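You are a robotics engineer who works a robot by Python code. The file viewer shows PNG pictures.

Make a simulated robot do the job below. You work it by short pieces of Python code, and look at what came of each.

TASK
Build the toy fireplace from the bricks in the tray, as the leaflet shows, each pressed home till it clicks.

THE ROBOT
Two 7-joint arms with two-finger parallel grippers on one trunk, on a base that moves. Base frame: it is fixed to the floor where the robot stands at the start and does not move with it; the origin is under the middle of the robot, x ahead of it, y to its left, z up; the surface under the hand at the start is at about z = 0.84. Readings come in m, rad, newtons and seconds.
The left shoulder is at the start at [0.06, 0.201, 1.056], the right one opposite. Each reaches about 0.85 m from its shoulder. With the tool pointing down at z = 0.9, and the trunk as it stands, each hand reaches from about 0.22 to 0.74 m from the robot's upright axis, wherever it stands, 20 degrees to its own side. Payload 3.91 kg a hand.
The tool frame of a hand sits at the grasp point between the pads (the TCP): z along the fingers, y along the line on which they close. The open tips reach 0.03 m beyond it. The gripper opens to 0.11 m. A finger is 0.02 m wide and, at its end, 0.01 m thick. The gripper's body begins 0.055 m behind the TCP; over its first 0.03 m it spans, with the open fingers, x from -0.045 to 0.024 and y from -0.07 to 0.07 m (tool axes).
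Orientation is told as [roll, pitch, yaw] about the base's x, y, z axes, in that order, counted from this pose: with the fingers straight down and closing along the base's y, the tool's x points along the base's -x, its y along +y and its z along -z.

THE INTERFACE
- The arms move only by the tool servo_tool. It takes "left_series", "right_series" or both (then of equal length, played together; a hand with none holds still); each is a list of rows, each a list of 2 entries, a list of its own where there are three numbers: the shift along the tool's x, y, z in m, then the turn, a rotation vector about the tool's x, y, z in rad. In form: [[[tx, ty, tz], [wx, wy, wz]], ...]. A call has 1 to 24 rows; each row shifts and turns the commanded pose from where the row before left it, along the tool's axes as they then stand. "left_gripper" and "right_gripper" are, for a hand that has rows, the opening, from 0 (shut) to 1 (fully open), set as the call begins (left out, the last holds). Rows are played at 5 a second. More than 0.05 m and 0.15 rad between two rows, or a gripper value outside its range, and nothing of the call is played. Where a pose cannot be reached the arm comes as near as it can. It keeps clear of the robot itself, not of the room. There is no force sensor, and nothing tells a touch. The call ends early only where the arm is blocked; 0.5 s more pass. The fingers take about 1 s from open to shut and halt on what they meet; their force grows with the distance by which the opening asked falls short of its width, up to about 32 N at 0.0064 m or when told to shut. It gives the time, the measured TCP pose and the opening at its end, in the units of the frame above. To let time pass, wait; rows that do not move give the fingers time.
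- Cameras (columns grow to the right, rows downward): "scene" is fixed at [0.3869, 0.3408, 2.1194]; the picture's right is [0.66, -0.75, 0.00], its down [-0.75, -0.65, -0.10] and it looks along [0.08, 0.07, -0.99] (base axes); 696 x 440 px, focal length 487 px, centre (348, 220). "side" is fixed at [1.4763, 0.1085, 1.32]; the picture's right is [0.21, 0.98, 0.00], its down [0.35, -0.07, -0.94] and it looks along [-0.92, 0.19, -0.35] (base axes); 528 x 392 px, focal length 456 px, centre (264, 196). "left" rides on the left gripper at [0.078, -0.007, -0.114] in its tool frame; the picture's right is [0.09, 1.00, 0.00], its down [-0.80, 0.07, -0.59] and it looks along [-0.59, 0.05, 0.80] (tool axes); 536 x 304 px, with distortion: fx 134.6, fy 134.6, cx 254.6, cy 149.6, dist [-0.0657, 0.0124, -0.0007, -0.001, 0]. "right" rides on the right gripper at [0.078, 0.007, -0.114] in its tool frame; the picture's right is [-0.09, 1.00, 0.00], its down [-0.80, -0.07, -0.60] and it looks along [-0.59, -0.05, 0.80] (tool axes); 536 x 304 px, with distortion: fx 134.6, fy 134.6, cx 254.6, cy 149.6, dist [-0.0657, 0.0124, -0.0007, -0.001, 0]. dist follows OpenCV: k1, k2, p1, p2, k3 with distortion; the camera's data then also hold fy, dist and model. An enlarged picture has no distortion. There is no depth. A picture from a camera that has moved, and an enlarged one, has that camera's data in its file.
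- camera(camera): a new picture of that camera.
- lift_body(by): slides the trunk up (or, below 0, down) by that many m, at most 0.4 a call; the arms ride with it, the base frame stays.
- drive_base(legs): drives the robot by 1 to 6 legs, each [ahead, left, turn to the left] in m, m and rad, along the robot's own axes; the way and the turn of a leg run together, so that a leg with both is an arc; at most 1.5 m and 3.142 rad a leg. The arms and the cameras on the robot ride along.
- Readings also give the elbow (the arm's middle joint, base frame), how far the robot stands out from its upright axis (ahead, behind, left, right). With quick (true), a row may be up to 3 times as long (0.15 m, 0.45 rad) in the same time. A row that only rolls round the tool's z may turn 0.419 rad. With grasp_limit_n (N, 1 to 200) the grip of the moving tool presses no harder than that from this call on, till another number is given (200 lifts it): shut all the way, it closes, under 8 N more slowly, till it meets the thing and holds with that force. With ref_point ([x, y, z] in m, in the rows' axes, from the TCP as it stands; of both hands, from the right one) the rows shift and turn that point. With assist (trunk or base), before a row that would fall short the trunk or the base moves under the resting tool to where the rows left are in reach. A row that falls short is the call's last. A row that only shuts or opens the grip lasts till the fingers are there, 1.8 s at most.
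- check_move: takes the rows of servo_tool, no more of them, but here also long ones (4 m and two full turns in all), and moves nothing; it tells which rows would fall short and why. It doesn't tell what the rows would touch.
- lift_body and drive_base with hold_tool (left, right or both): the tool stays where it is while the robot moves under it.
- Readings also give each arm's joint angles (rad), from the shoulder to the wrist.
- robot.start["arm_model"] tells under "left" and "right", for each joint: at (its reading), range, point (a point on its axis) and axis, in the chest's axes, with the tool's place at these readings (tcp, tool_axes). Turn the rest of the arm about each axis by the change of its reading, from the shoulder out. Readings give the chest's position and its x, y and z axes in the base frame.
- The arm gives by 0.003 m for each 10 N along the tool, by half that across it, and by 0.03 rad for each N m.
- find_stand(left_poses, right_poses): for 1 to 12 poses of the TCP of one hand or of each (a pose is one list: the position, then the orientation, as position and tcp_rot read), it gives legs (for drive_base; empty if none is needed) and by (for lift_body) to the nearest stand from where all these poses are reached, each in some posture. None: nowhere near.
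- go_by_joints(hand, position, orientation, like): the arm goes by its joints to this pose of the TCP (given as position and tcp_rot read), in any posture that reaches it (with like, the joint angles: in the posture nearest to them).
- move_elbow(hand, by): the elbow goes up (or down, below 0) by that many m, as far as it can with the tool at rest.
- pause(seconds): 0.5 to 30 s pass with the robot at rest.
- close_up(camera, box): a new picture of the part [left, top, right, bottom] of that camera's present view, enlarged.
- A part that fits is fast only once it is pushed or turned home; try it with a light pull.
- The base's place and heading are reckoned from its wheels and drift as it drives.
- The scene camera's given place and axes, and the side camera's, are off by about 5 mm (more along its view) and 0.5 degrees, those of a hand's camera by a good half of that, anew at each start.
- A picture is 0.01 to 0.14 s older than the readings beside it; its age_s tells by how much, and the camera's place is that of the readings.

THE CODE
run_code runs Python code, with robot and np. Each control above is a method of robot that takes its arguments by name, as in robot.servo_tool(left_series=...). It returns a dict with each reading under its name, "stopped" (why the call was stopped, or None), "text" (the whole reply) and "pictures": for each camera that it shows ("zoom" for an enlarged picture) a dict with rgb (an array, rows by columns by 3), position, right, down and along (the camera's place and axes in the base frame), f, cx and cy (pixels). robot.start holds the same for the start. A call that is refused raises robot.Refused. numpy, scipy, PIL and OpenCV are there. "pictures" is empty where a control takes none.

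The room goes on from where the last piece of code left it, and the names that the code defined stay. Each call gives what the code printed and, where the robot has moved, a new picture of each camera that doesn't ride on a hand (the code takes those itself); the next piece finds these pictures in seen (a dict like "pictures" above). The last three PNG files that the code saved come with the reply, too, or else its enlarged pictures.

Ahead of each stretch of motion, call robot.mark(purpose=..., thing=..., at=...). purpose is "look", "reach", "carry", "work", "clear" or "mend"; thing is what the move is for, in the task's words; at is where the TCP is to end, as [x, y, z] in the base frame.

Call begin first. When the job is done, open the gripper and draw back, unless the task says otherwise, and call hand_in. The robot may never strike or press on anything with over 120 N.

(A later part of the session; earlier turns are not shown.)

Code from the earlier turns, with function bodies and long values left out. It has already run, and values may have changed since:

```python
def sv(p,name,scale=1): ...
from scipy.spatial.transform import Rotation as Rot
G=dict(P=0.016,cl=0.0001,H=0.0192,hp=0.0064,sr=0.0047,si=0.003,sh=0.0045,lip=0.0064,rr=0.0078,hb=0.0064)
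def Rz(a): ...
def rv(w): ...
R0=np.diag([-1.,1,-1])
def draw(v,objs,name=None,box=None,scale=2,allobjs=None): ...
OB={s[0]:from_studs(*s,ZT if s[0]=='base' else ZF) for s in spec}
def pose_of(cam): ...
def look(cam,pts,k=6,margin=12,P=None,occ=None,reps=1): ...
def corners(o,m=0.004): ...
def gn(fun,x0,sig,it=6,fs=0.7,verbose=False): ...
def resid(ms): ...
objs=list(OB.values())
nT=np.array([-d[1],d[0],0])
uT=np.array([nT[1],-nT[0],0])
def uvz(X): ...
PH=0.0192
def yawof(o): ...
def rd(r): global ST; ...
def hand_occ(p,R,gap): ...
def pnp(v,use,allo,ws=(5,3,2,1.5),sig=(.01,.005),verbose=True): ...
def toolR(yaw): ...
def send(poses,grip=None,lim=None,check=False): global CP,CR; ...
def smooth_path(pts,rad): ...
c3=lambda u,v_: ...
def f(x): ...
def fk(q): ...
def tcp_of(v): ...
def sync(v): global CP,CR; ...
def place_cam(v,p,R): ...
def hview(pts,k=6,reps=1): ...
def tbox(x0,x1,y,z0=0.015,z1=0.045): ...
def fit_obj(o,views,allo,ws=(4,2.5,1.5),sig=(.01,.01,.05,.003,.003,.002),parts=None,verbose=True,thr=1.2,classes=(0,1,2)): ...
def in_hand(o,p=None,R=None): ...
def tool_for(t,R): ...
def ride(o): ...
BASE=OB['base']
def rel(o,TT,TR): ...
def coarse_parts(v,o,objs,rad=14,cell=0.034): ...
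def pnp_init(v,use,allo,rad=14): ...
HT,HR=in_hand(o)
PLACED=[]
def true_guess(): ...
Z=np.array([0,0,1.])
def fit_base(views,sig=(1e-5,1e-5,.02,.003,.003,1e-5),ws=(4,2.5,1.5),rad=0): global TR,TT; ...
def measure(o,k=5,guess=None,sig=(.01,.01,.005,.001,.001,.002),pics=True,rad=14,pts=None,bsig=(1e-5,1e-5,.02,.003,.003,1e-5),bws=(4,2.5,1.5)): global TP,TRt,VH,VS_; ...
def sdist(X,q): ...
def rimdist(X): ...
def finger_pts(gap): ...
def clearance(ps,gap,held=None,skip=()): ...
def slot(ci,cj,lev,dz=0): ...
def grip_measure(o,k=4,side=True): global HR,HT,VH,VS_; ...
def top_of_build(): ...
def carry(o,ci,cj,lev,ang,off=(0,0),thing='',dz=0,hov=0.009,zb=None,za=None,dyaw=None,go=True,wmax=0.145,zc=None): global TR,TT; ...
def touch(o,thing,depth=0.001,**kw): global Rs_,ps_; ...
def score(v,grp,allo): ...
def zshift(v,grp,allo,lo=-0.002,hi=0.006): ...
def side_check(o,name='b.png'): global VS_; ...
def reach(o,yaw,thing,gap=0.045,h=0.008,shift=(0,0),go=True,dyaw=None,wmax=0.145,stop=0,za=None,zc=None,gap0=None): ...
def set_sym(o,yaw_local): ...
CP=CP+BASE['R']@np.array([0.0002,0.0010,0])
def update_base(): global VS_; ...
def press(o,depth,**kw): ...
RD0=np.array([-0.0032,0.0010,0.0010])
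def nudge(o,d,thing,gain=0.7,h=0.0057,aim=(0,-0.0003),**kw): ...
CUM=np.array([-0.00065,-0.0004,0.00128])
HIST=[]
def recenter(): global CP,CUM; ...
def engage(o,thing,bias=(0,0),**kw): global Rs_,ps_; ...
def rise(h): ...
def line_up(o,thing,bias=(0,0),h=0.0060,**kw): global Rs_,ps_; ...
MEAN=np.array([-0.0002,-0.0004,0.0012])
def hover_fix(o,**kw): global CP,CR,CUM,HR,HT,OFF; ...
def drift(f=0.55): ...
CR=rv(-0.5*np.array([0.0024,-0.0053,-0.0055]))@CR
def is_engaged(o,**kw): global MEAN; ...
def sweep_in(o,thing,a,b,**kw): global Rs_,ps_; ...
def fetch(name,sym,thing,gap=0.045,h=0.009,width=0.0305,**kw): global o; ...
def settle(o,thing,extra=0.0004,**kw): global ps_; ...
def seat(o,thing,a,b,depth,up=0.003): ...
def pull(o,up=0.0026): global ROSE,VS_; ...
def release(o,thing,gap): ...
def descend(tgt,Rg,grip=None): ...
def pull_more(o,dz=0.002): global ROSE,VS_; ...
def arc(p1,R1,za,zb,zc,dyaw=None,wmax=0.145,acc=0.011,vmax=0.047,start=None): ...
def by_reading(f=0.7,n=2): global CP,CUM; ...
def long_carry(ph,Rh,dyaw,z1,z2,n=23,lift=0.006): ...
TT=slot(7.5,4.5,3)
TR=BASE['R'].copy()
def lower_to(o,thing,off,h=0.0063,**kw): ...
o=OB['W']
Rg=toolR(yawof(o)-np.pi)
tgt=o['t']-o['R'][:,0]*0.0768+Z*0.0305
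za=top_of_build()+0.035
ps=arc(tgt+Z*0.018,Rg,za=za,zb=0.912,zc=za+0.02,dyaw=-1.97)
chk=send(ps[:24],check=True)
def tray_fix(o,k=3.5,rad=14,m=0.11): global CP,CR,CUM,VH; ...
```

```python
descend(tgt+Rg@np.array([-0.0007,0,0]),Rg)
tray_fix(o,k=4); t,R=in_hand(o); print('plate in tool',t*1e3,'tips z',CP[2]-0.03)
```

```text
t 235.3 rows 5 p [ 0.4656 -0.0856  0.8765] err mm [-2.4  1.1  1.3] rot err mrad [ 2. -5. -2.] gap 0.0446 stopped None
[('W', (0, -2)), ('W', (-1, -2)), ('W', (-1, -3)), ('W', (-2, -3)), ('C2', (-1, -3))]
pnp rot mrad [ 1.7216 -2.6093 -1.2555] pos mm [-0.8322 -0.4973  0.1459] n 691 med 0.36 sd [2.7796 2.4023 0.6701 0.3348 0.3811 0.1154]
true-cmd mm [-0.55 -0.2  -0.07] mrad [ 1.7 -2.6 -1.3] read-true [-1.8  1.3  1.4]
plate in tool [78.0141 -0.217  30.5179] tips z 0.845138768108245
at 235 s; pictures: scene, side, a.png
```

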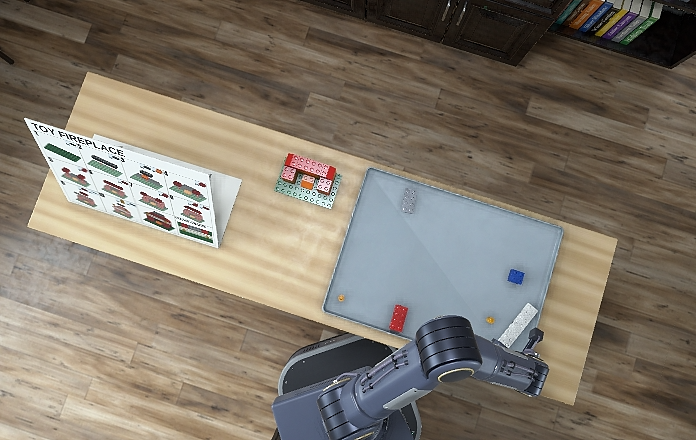

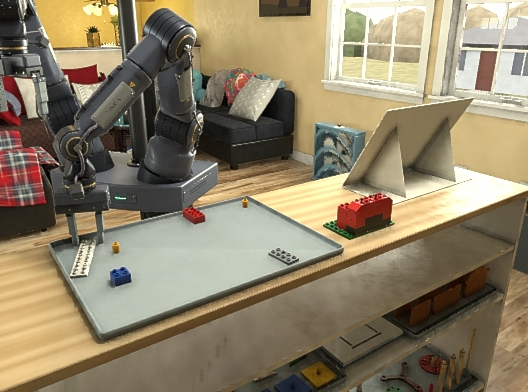

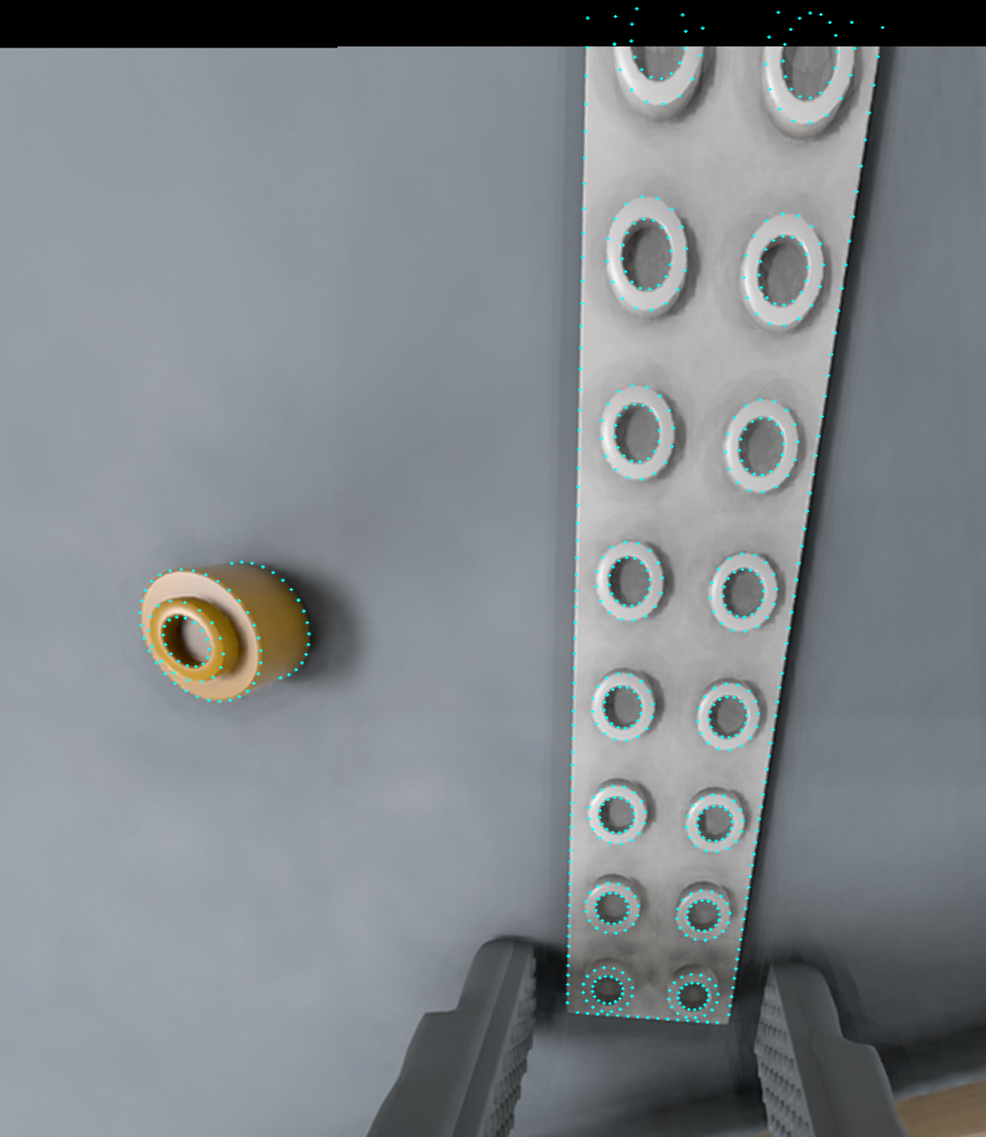

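```python
send([(CP+CR@np.array([0.0012,0,0]),CR),(CP+CR@np.array([0.0012,0,0]),CR),(CP+CR@np.array([0.0012,0,0]),CR)],grip=0)
if ST['gap']>0.033: send([(CP,CR)],grip=0)
def held_fit(o,k=4,rad=14):
    """pose of the held part in the hand, from the hand camera alone"""
    global HT,HR,VH
    pts=np.vstack([corners(o,0.012),tbox(-0.03,0.06,0.05)]); L=(pts-CP)@CR; L[:,0]=np.minimum(L[:,0],0.115); pts=CP+L@CR.T
    P=pose_of('left'); VH=look('left',pts,k=k,P=P); place_cam(VH,CP,CR)
    t,R=in_hand(o); ms=coarse_parts(VH,o,objs,rad=rad); g=np.array([0,0,0.033]); 
    def fun(x):
        Q=rv(x[:3]); o['t']=CP+CR@(g+Q@(t-g)+x[3:]); o['R']=CR@Q@R; return resid(ms)
    x,r,sd=gn(fun,np.zeros(6),np.array([.002,.01,.01,.002,.001,.001]),it=9,fs=1.5); fun(x); print([tuple(m['d'].tolist()) for m in ms])
    fit_obj(o,[VH],objs,ws=(3,2,1.5),sig=(.006,.006,.02,.002,.002,.002))
    HT,HR=in_hand(o); print('in hand',np.round(HT*1e3,2),np.round(Rot.from_matrix(HR@R0.T).as_euler('xyz')*1e3,1))
    im=draw(VH,objs,None,scale=1.3); sv((255*(im/255.)**0.9).astype(np.uint8),'a.png')
held_fit(o); update_base()
vs=look('side',corners(o,0.03)); sv(vs,'b.png',2.5)
```

```text
t 235.9 rows 3 p [ 0.4681 -0.085   0.8763] err mm [-0.5  1.8  1.2] rot err mrad [-1. -4. -1.] gap 0.0308 stopped None
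[(0, 0), (-1, 0), (-1, 1), (-2, 2)]
fit W rot mrad [-0.4  3.2  2. ] pos mm [ 0.03 -0.03  0.29] n [('left', 602)] med 0.36 sd [5.01 2.99 0.82 0.03 0.04 0.14]
in hand [76.67 -0.4  30.5 ] [   1.     3.1 3136.9]
fit base rot mrad [ 0.  -0.  -8.8] pos mm [0.32 0.39 0.  ] n [('side', 471), ('side', 40), ('side', 66), ('side', 40)] med 0.34 sd [0.01 0.01 1.1  0.08 0.06 0.01]
base [0.4867 0.5694 0.8388] -67.04
at 236 s; pictures: scene, side, a.png, b.png
```

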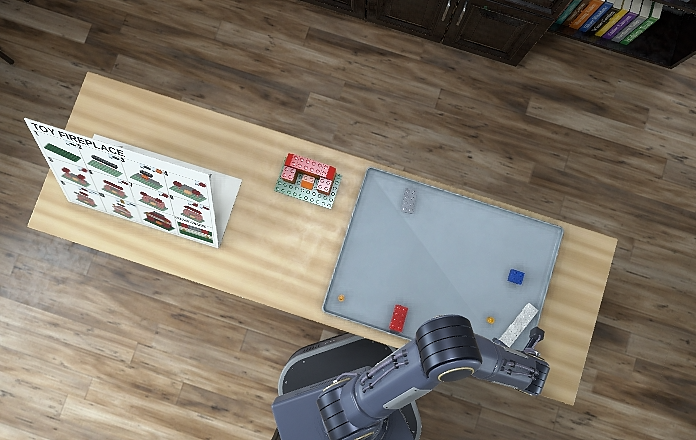

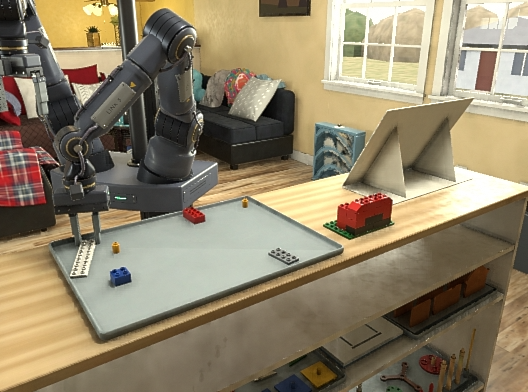

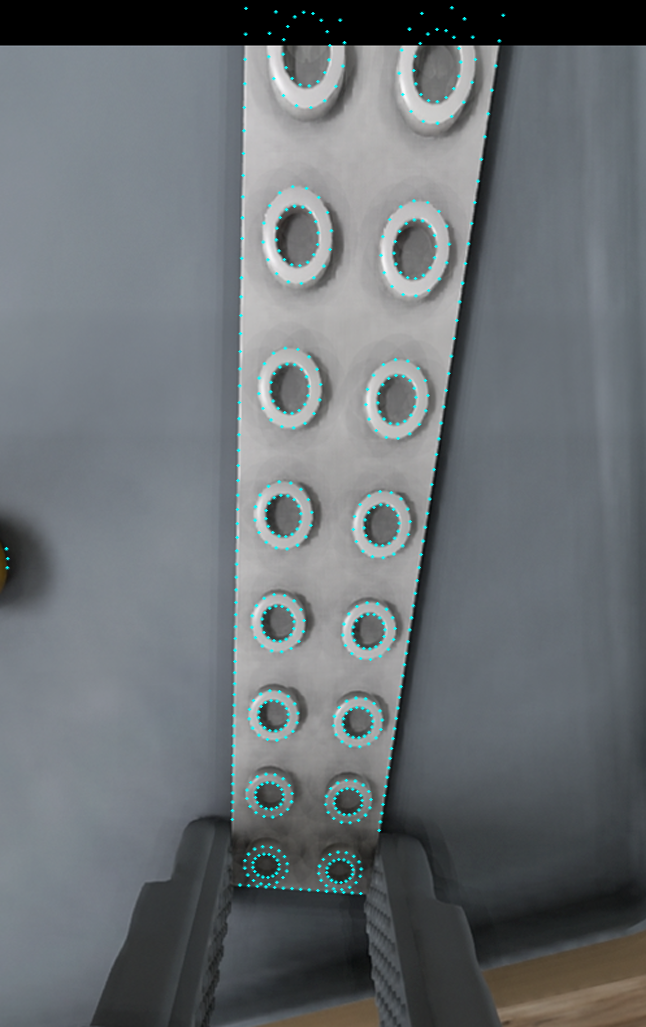

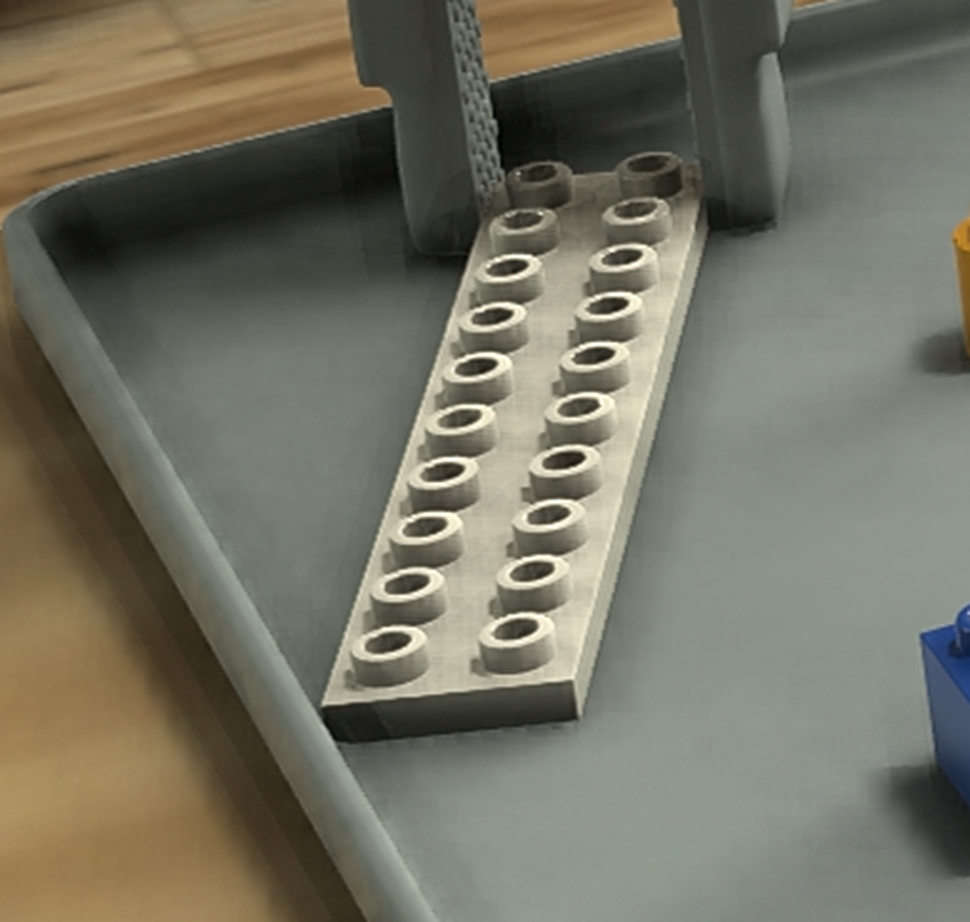

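```python
TT=slot(4.5,2.5,3); TR=BASE['R']@Rz(np.pi)
robot.mark(purpose='carry',thing='white 2x10 plate',at=tool_for(TT,TR)[0].tolist())
p0=CP.copy(); send([(p0+Z*h,CR) for h in(0.004,0.014,0.028,0.038)])
ride(o); held_fit(o)
vs=look('side',corners(o,0.03),occ=hand_occ(CP,CR,ST['gap'])); draw(vs,[o],'b.png',scale=2.5,allobjs=objs)
```

```text
t 237.1 rows 4 p [ 0.4667 -0.085   0.9135] err mm [-1.9  1.8  0.4] rot err mrad [-1. -2. -1.] gap 0.0308 stopped None
[(0, 0), (-1, 0), (0, 0), (0, 1)]
fit W rot mrad [-0.4 -0.9  1.3] pos mm [ 0.07 -0.04  0.14] n [('left', 607)] med 0.35 sd [4.94 2.85 0.81 0.03 0.04 0.13]
in hand [76.69 -0.39 30.51] [   1.5    3.4 3136.9]
at 237 s; pictures: scene, side, a.png, b.png
```

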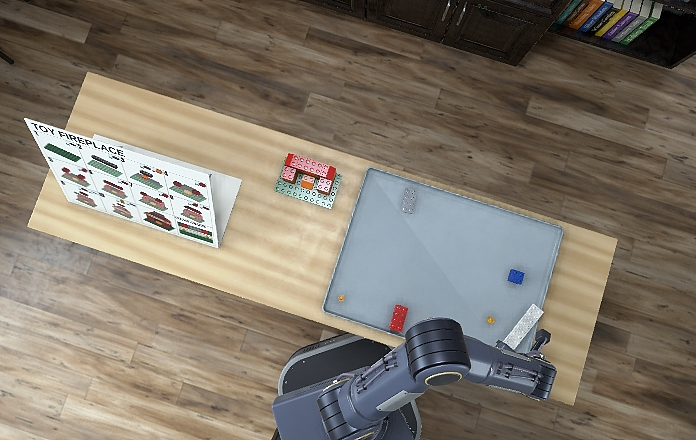

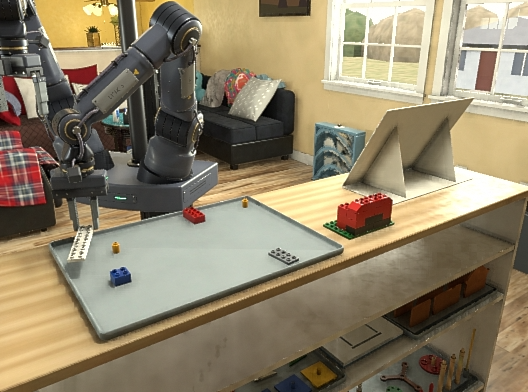

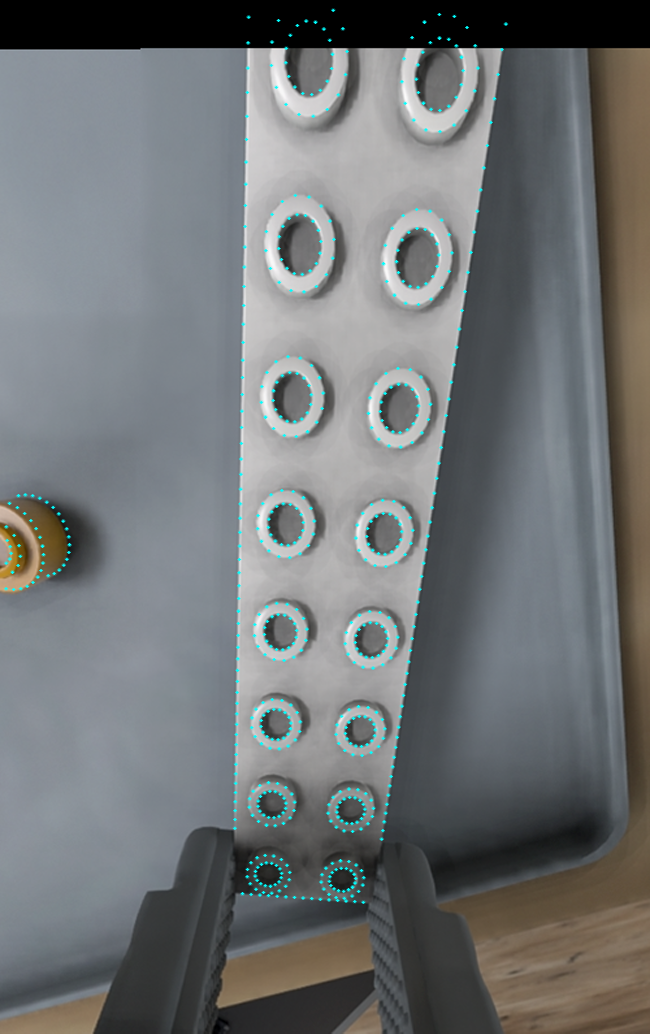

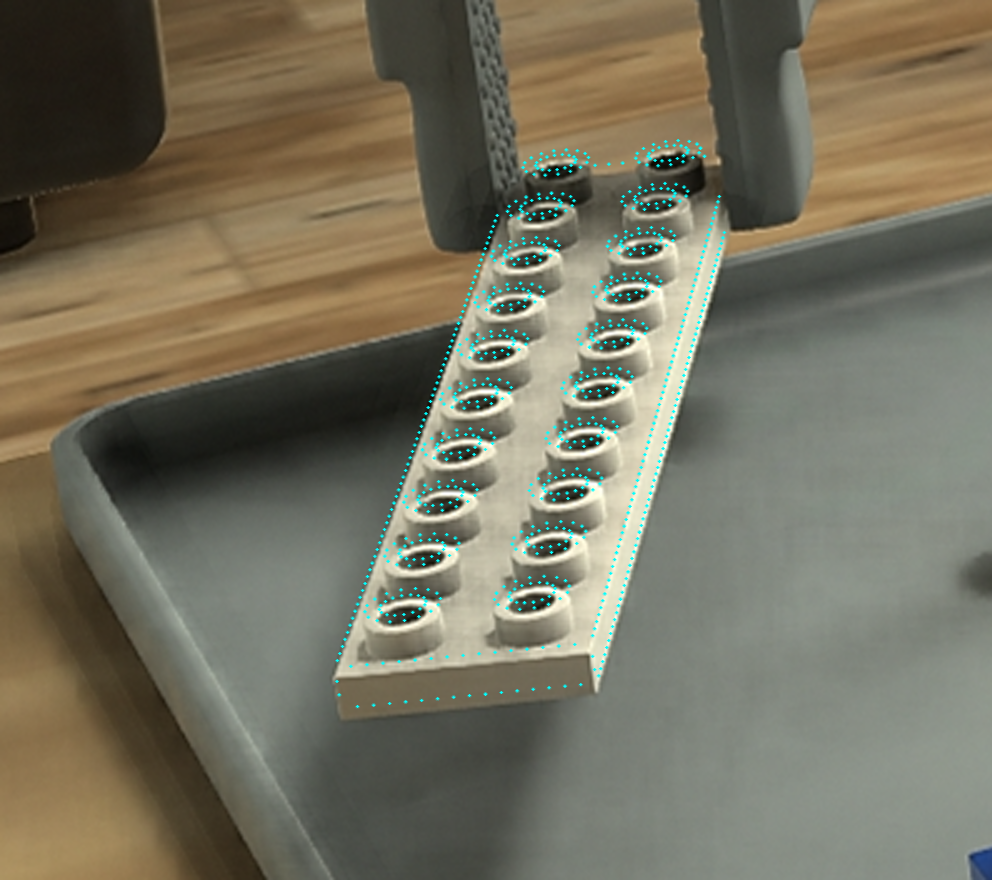

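```python
for q in objs:
    L=BASE['R'].T@(q['t']-BASE['t'])
    print(q['name'],q['kind'],q.get('nx'),q.get('ny'),np.round(q['t'],4),np.round(L*1e3,1),round(np.degrees(yawof(q)),1),any(q is p for p in PLACED))
print(uT,nT)
import os; print(os.getcwd(), sorted(os.listdir('.')))
```

```text
base base 10 6 [0.4867 0.5694 0.8388] [0. 0. 0.] -67.0 False
K1 brick 4 2 [0.5286 0.5524 0.8452] [32.  32.   6.4] 113.0 True
K2 brick 4 2 [0.5161 0.5819 0.8644] [ 0.  32.  25.6] 113.0 True
K3 brick 4 2 [0.5037 0.6114 0.8452] [-32.   32.    6.4] 113.0 True
R1 brick 4 2 [0.5037 0.6114 0.8836] [-32.   32.   44.8] 113.0 True
R2 brick 4 2 [0.4827 0.6199 0.8644] [-48.   16.   25.6] 23.0 True
R3 brick 4 2 [0.5201 0.5315 0.8644] [48.  16.  25.6] 23.0 True
R4 brick 4 2 [0.5286 0.5524 0.8836] [32.  32.  44.8] 113.0 True
R5 brick 4 2 [0.5161 0.5819 0.9028] [ 0. 32. 64.] 113.0 True
R6 brick 4 2 [0.3755 0.1601 0.8447] [ 333.6 -262.     6. ] 24.7 False
Q1 brick 2 2 [0.4679 0.6136 0.8452] [-48.   -0.    6.4] 23.0 True
Q2 brick 2 2 [0.4679 0.6136 0.8836] [-48.   -0.   44.8] 23.0 True
Q3 brick 2 2 [0.5054 0.5252 0.8836] [48.  -0.  44.8] 23.0 True
Q4 brick 2 2 [0.5054 0.5252 0.8452] [48.   0.   6.4] 23.0 True
B brick 2 2 [ 0.6546 -0.001   0.8447] [590.7 -67.8   6. ] -67.4 False
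O slope 2 2 [0.4867 0.5694 0.8452] [0.  0.  6.4] -157.0 True
S1 slope 2 2 [0.4974 0.6261 0.9028] [-48.  32.  64.] 113.0 True
S2 slope 2 2 [0.5349 0.5377 0.9028] [48. 32. 64.] -67.0 True
GP plate 4 2 [0.6258 0.3355 0.8447] [269.6  36.9   6. ] 29.9 False
W plate 10 2 [ 0.5453 -0.0854  0.8827] [ 625.9 -201.4   44. ] 1.0 False
C1 round 1 1 [0.3176 0.3044 0.8447] [ 178.1 -259.1    6. ] 0.0 False
C2 round 1 1 [ 0.5259 -0.021   0.8447] [ 558.9 -194.1    6. ] -0.0 False
[ 0.3952 -0.9186  0.    ] [0.9186 0.3952 0.    ]
/workdir/runs/start0 ['.link', '.mark', '.new', '.shown', 'a.png', 'b.png', 'c.png', 'left.png', 'lm.png', 'lr.png', 'lz.png', 'now.json', 'p1.png', 'p2.png', 'p3.png', 'pics', 'printed.txt', 'right.png', 'sm.png', 'tm.png']
at 237 s; pictures: none, as the robot has not moved
```

```python
r=robot.camera(camera='scene'); sv(r['pictures']['scene'],'p1.png',1.6)
r=robot.camera(camera='side'); sv(r['pictures']['side'],'p2.png',2)
print(G, PH)
```

```text
{'P': 0.016, 'cl': np.float64(0.0002705974919271839), 'H': np.float64(0.018730534211112666), 'hp': np.float64(0.005936166744159581), 'sr': np.float64(0.004613680139491013), 'si': np.float64(0.0028487099801415543), 'sh': np.float64(0.00427481103069388), 'lip': np.float64(0.006722996037969086), 'rr': np.float64(0.007738281312338225), 'hb': np.float64(0.0059476304715683735)} 0.0192
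at 237 s; pictures: p1.png, p2.png
```

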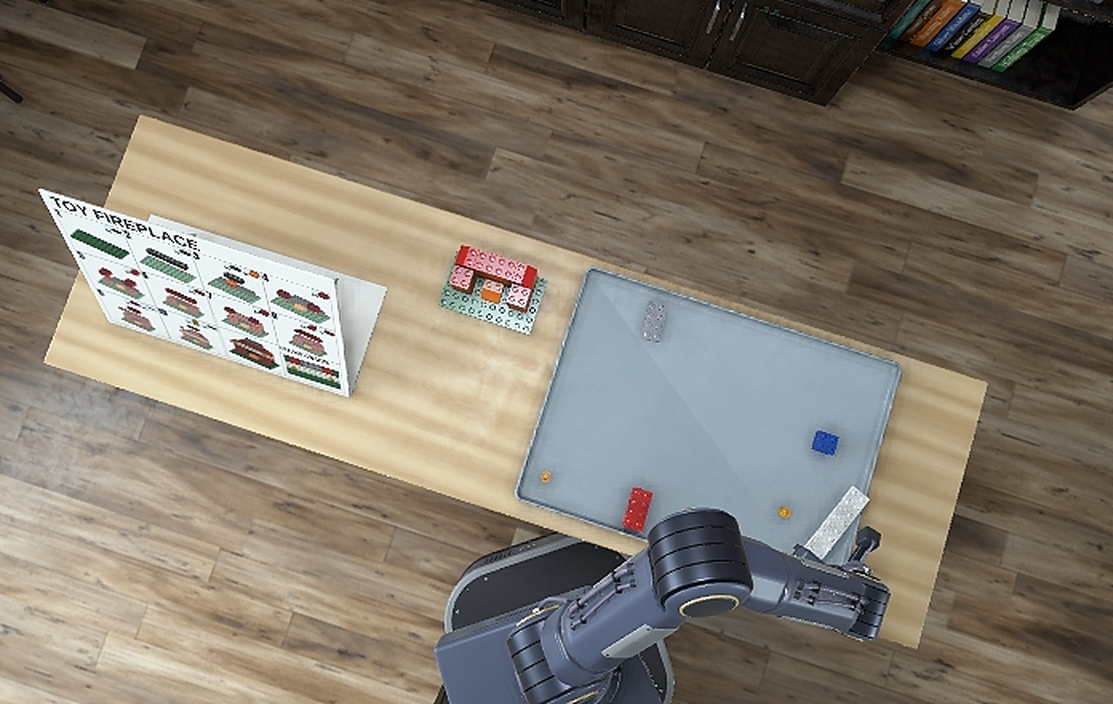

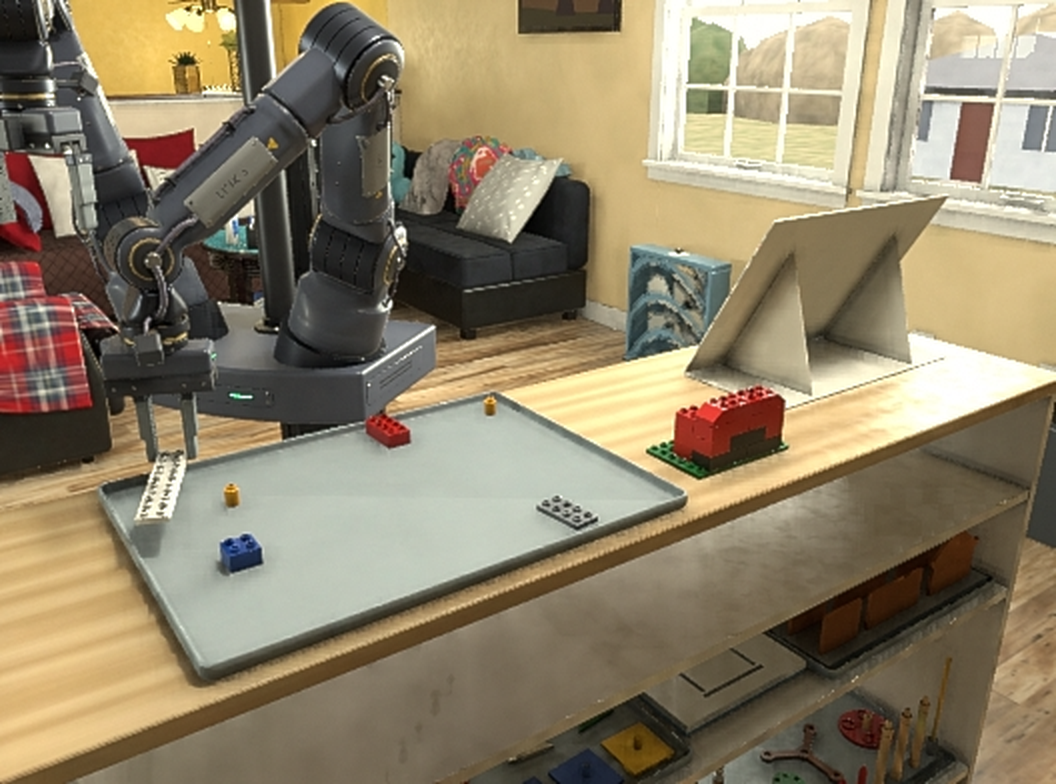

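View /workdir/runs/start0/lm.png

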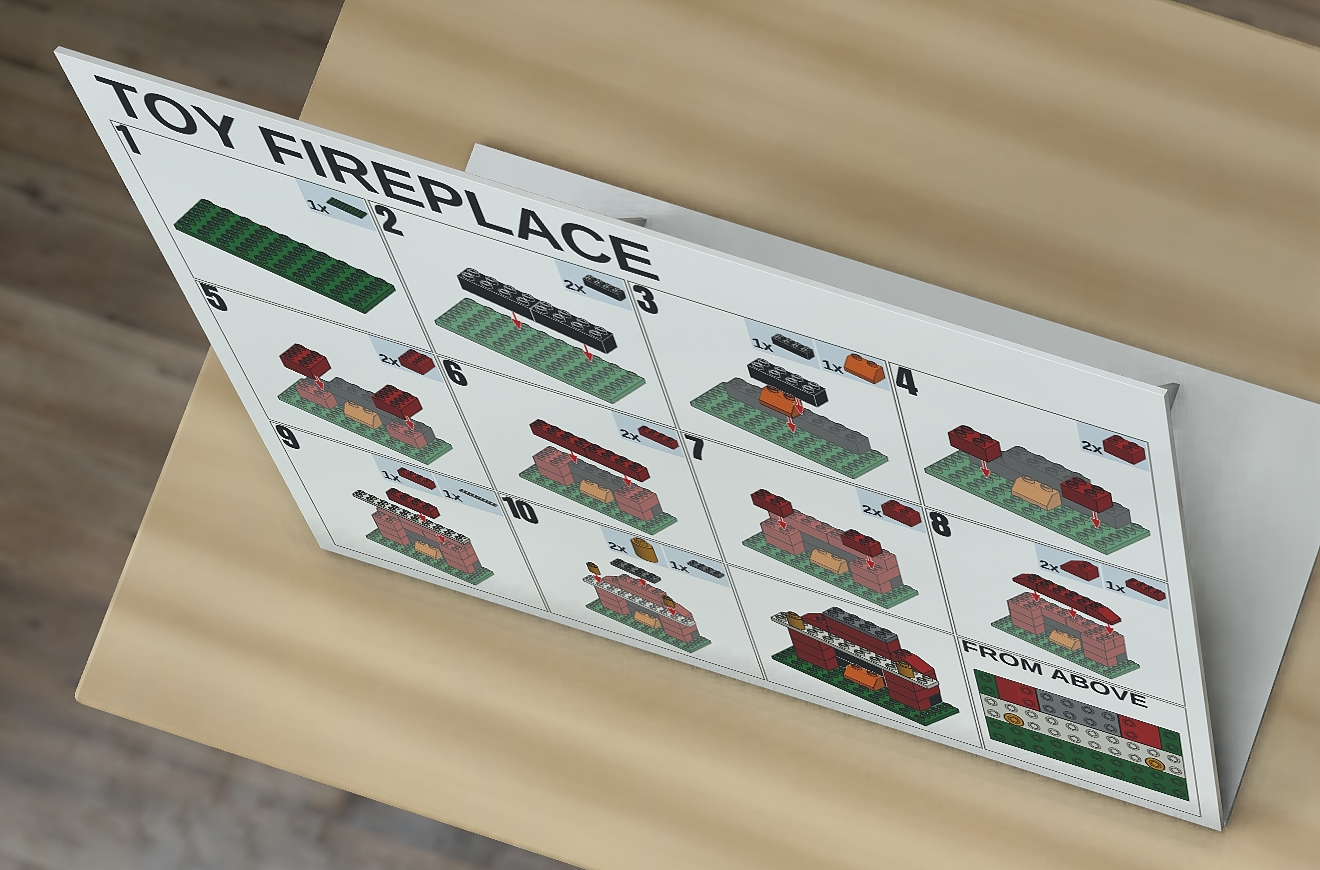

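View /workdir/runs/start0/lr.png

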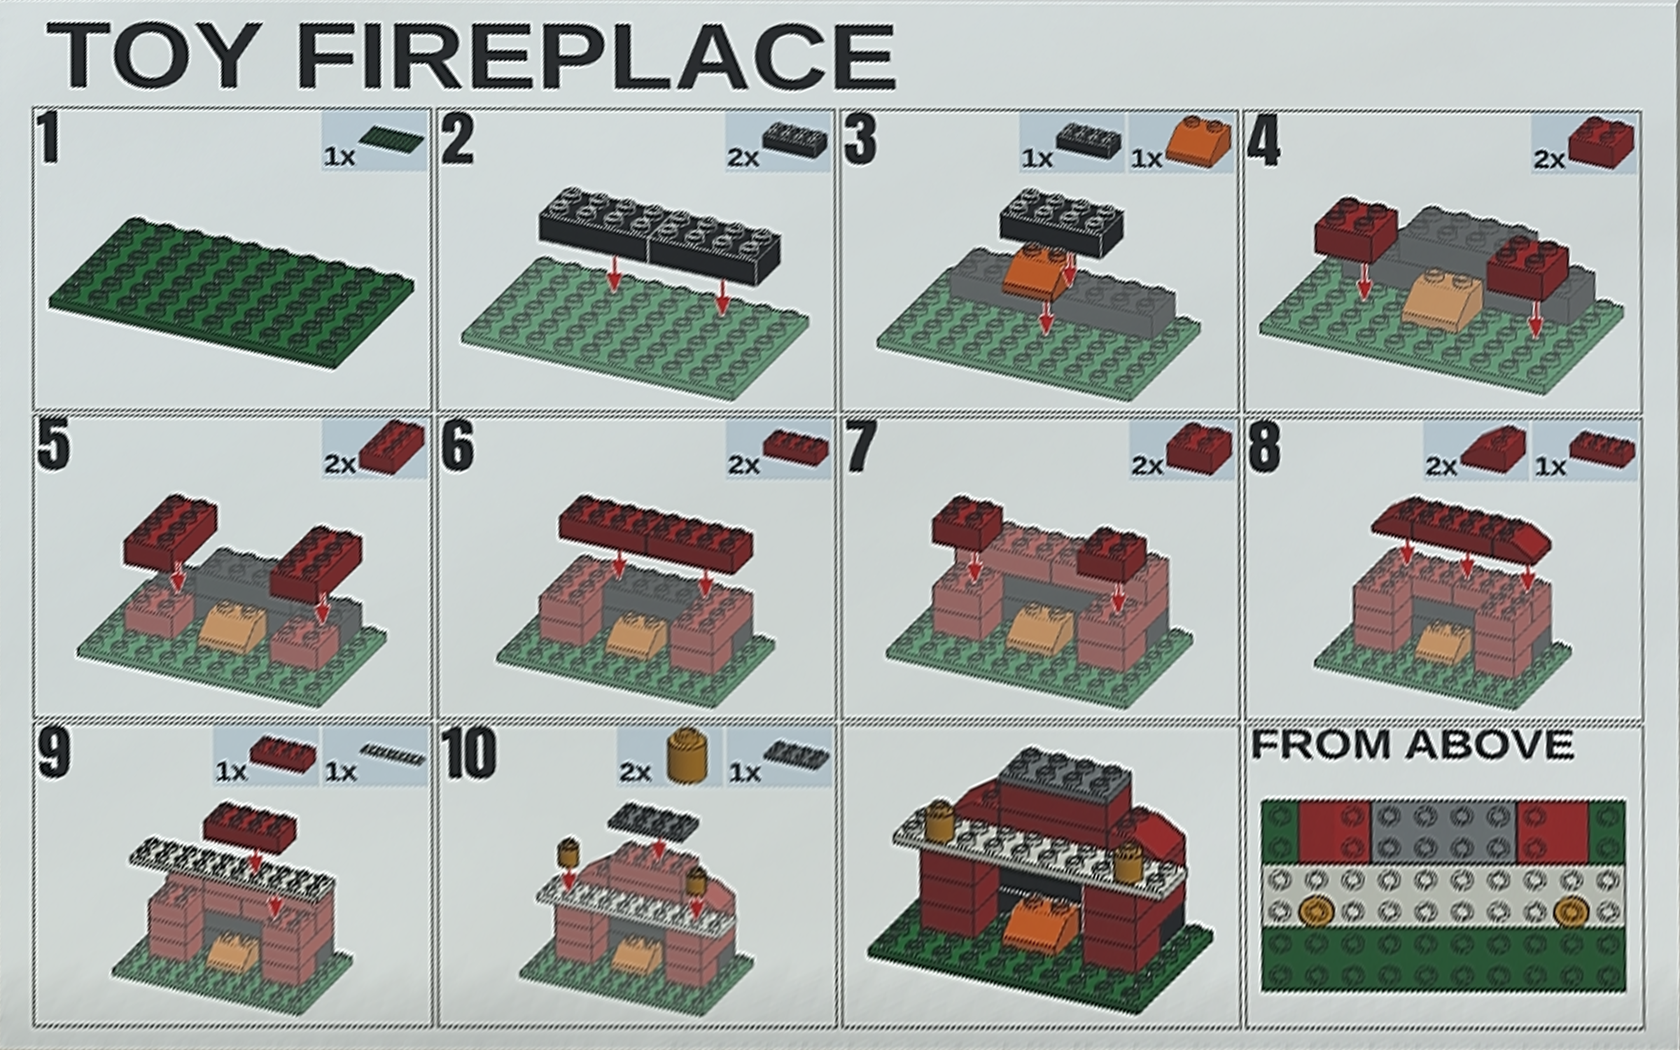

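```python
print(uvz(CUM)*1e3, MEAN*1e3, [ (h[0],np.round(h[1],1)) for h in HIST[-8:]])
recenter()
ps=carry(o,4.5,2.5,3,np.pi,off=(0.004,-0.008),thing='white 2x10 plate',hov=0.013,zb=0.966,za=0.915,zc=0.992,dyaw=1.97,go=False)
for p,R in ps: print(np.round(p,4),round(np.degrees(Rot.from_matrix(R@R0.T).as_euler('xyz')[2]),1))
```

```text
[-3.1262 -4.2035  2.1239] [-1.1332  0.1636  1.2   ] [(173.9, array([-1.1,  0.3, -0.1])), (174.7, array([-0.5,  0.9,  1.4])), (188.4, array([-2.5, -0.7,  2.2])), (188.9, array([-1.5,  0. ,  2.1])), (205.0, array([-0.1,  0. ,  3.1])), (205.8, array([0.6, 1.1, 3. ])), (222.1, array([-0.9, -1. ,  0.2])), (223.3, array([-1.4, -1.8,  1.8]))]
21 yaw [ -0.1   0.2 -67.3] rim:29 rim:42 C2:61 C2:76 C2:90 C2:99 C2:113 R6:112 R6:110 GP:107 GP:108 rim:105 Q3:71 S2:41 R5:39 R5:37 S1:31 S1:21 S2:11 S2:7 S2:7
every row is in reach
[ 0.4734 -0.0868  0.9202] -178.7
[ 0.4736 -0.0843  0.9381] -176.6
[ 0.4744 -0.0719  0.9632] -173.0
[ 0.4764 -0.0403  0.9843] -167.3
[0.4793 0.0035 0.9918] -159.8
[0.482  0.0452 0.992 ] -152.1
[0.4845 0.0843 0.992 ] -144.4
[0.4869 0.1219 0.992 ] -136.7
[0.4893 0.1585 0.992 ] -128.9
[0.4916 0.1948 0.992 ] -121.2
[0.494  0.2313 0.992 ] -113.5
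[0.4964 0.2683 0.992 ] -105.8
[0.4989 0.3066 0.992 ] -98.1
[0.5015 0.347  0.992 ] -90.4
[0.5043 0.3906 0.992 ] -82.7
[0.5071 0.4338 0.9905] -75.9
[0.5093 0.4674 0.9854] -71.2
[0.5107 0.4884 0.9748] -68.4
[0.5109 0.4919 0.9601] -67.3
[0.5109 0.4919 0.95  ] -67.3
[0.5109 0.4919 0.946 ] -67.3
at 237 s; pictures: scene, side
```

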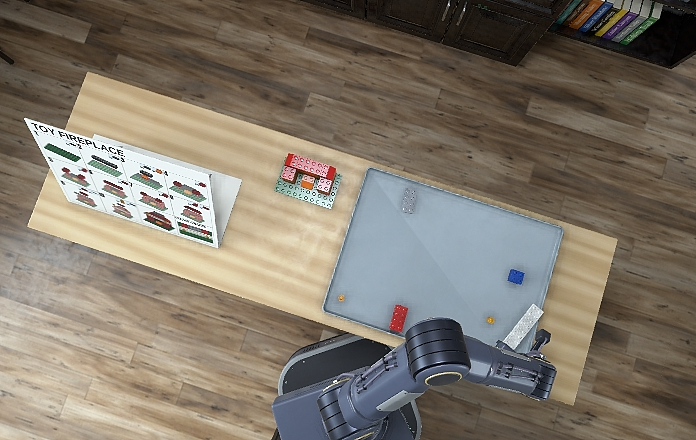

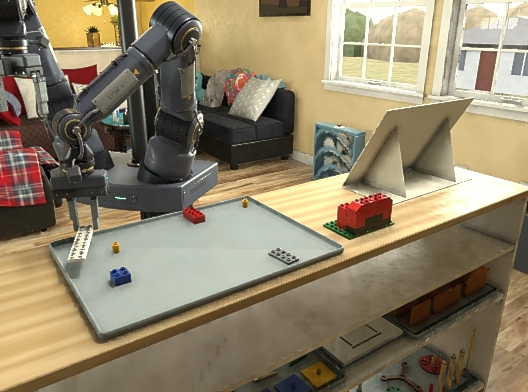

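```python
carry(o,4.5,2.5,3,np.pi,off=(0.004,-0.009),thing='white 2x10 plate',hov=0.014,zb=0.966,za=0.915,zc=0.992,dyaw=1.97)
def wpts():
    pts=np.vstack([corners(BASE),corners(o,0.006)]+[corners(q) for q in PLACED])
    L=(pts-CP)@CR; L[:,0]=np.minimum(L[:,0],0.115+np.maximum(L[:,2]-0.03,0)*0.25); return CP+L@CR.T
print((ST['p']-CP-RD0)*1e3)
ride(o)
d,w=measure(o,guess=(ST['p']-RD0,CR),pts=wpts(),k=4)
```

```text
21 yaw [ -0.1   0.2 -67.3] rim:29 rim:42 C2:61 C2:75 C2:90 C2:98 C2:113 R6:112 R6:109 GP:107 GP:108 rim:105 Q3:72 S2:42 S2:39 R5:37 S1:32 S1:22 S2:12 S2:7 S2:7
every row is in reach
t 242.3 rows 21 p [0.5031 0.4913 0.9494] err mm [-6.9 -0.2  2.4] rot err mrad [-2. -2. -0.] gap 0.0308 stopped None
q [ 1.047  0.389 -0.328  1.388  0.045  1.04  -1.991]
[-3.6577 -1.2452  1.3913]
fit base rot mrad [ 0.  -0.   0.2] pos mm [-0.07 -0.03  0.  ] n [('side', 470), ('side', 40), ('side', 66), ('side', 40)] med 0.36 sd [0.01 0.01 1.11 0.08 0.06 0.01]
pnp rot mrad [-0.6542 -2.2683  0.5537] pos mm [-0.4083 -0.6322 -1.5164] n 1190 med 0.31 sd [1.0284 0.8409 0.7776 0.1508 0.186  0.0781]
fit W rot mrad [-3.   1.4 -0.6] pos mm [ 0.01  0.03 -0.15] n [('left', 592), ('side', 631)] med 0.34 sd [1.68 3.6  0.81 0.04 0.03 0.04]
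true-cmd mm [-3.77 -1.93  0.  ] mrad [-0.7 -2.3  0.6] in hand [76.7  -0.38 30.66]
offset from seat (u,v,z) mm [  4.33 -13.13  13.74] rot mrad [-0.7 -3.7 -0.3]
at 242 s; pictures: scene, side, a.png, b.png
```

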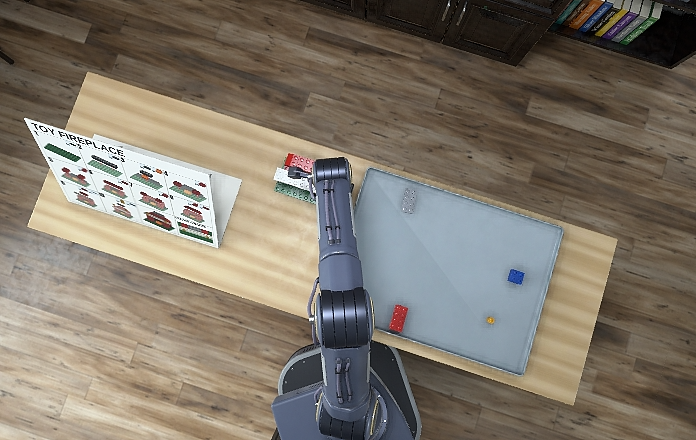

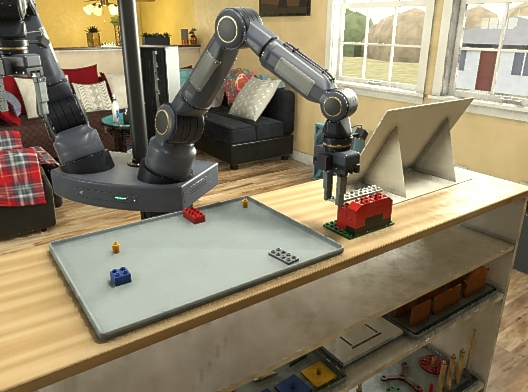

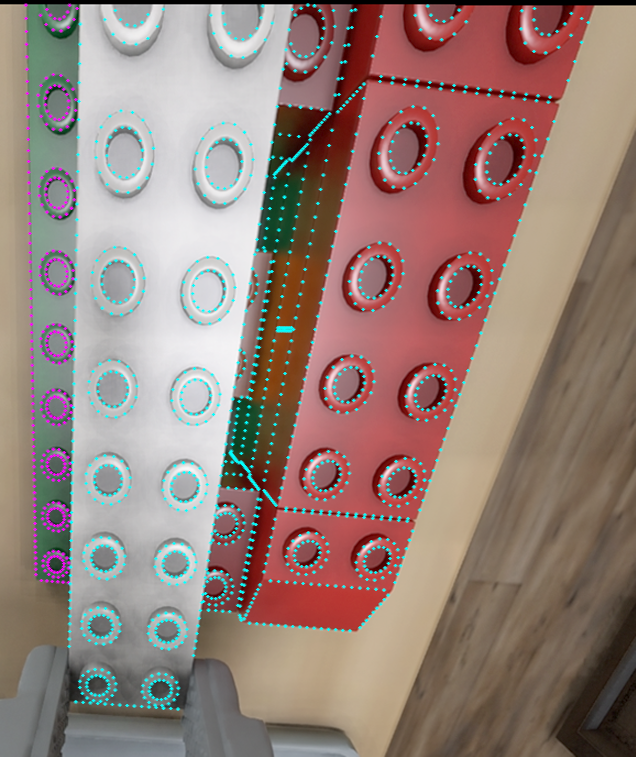

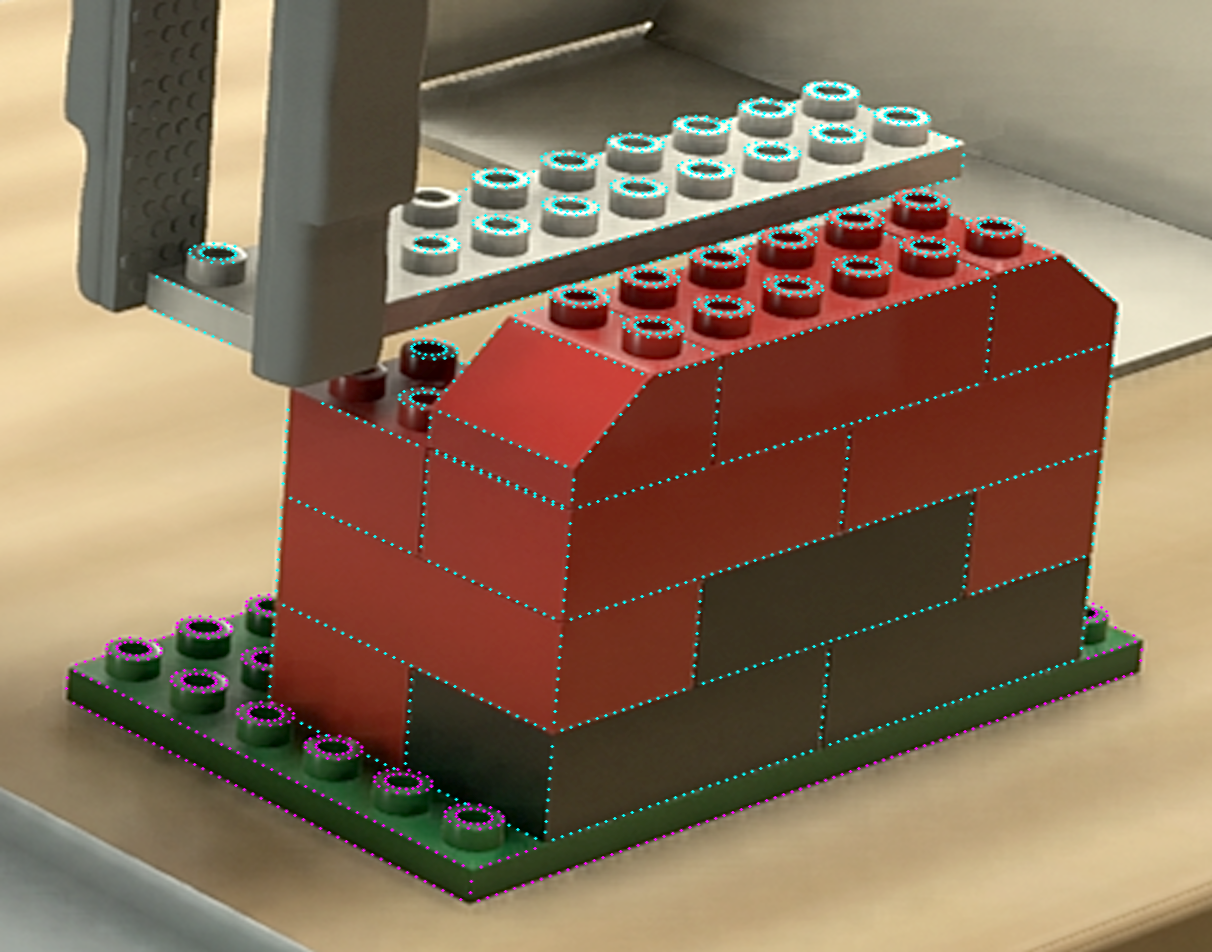

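```python
d,w=hover_fix(o,pts=wpts(),k=4,pics=False)
d,w=lower_to(o,'white 2x10 plate',(0.0012,-0.0035),h=0.0066,pts=wpts(),k=4)
```

```text
fit base rot mrad [ 0.  -0.  -0.4] pos mm [0.05 0.01 0.  ] n [('side', 471), ('side', 40), ('side', 66), ('side', 40)] med 0.35 sd [0.01 0.01 1.11 0.08 0.06 0.01]
pnp rot mrad [-0.4756  4.453  -0.1927] pos mm [-2.5116 -1.4253  1.3392] n 1037 med 0.54 sd [1.2616 1.049  0.9527 0.1951 0.2297 0.1049]
fit W rot mrad [-10.6   4.   -2.1] pos mm [ 0.1  -0.01 -0.69] n [('left', 599), ('side', 607)] med 0.54 sd [2.02 4.34 0.83 0.04 0.04 0.06]
true-cmd mm [-3.03 -1.49  1.21] mrad [-0.5  4.5 -0.2] in hand [76.61 -0.32 31.2 ]
offset from seat (u,v,z) mm [  4.21 -12.4   14.62] rot mrad [-12.1  -6.9  -2.1]
true-raw uvz [-0.96 -3.21  2.41]
t 243.9 rows 6 p [0.512  0.4987 0.9387] err mm [-1.8  2.7 -1. ] rot err mrad [-7. -4. -4.] gap 0.0308 stopped None
fit base rot mrad [ 0.  -0.   0.1] pos mm [-0.02 -0.    0.  ] n [('side', 466), ('side', 40), ('side', 66), ('side', 40)] med 0.38 sd [0.01 0.01 1.13 0.08 0.07 0.01]
pnp rot mrad [-5.8458 -3.1999 -1.0894] pos mm [ 0.6793  2.5424 -1.7743] n 1109 med 0.33 sd [0.8963 0.7796 0.7738 0.1335 0.1553 0.078 ]
fit W rot mrad [5.3 0.6 0.8] pos mm [-0.1   0.05  0.58] n [('left', 590), ('side', 433)] med 0.36 sd [2.02 4.41 0.83 0.04 0.03 0.05]
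true-cmd mm [ 0.97  1.84 -1.25] mrad [-5.8 -3.2 -1.1] in hand [76.71 -0.39 30.62]
offset from seat (u,v,z) mm [-0.01 -1.85  5.43] rot mrad [ 2.2 -1.5 -0.3]
true-raw uvz [-2.27 -1.59  1.16]
at 244 s; pictures: scene, side, a.png, b.png
```

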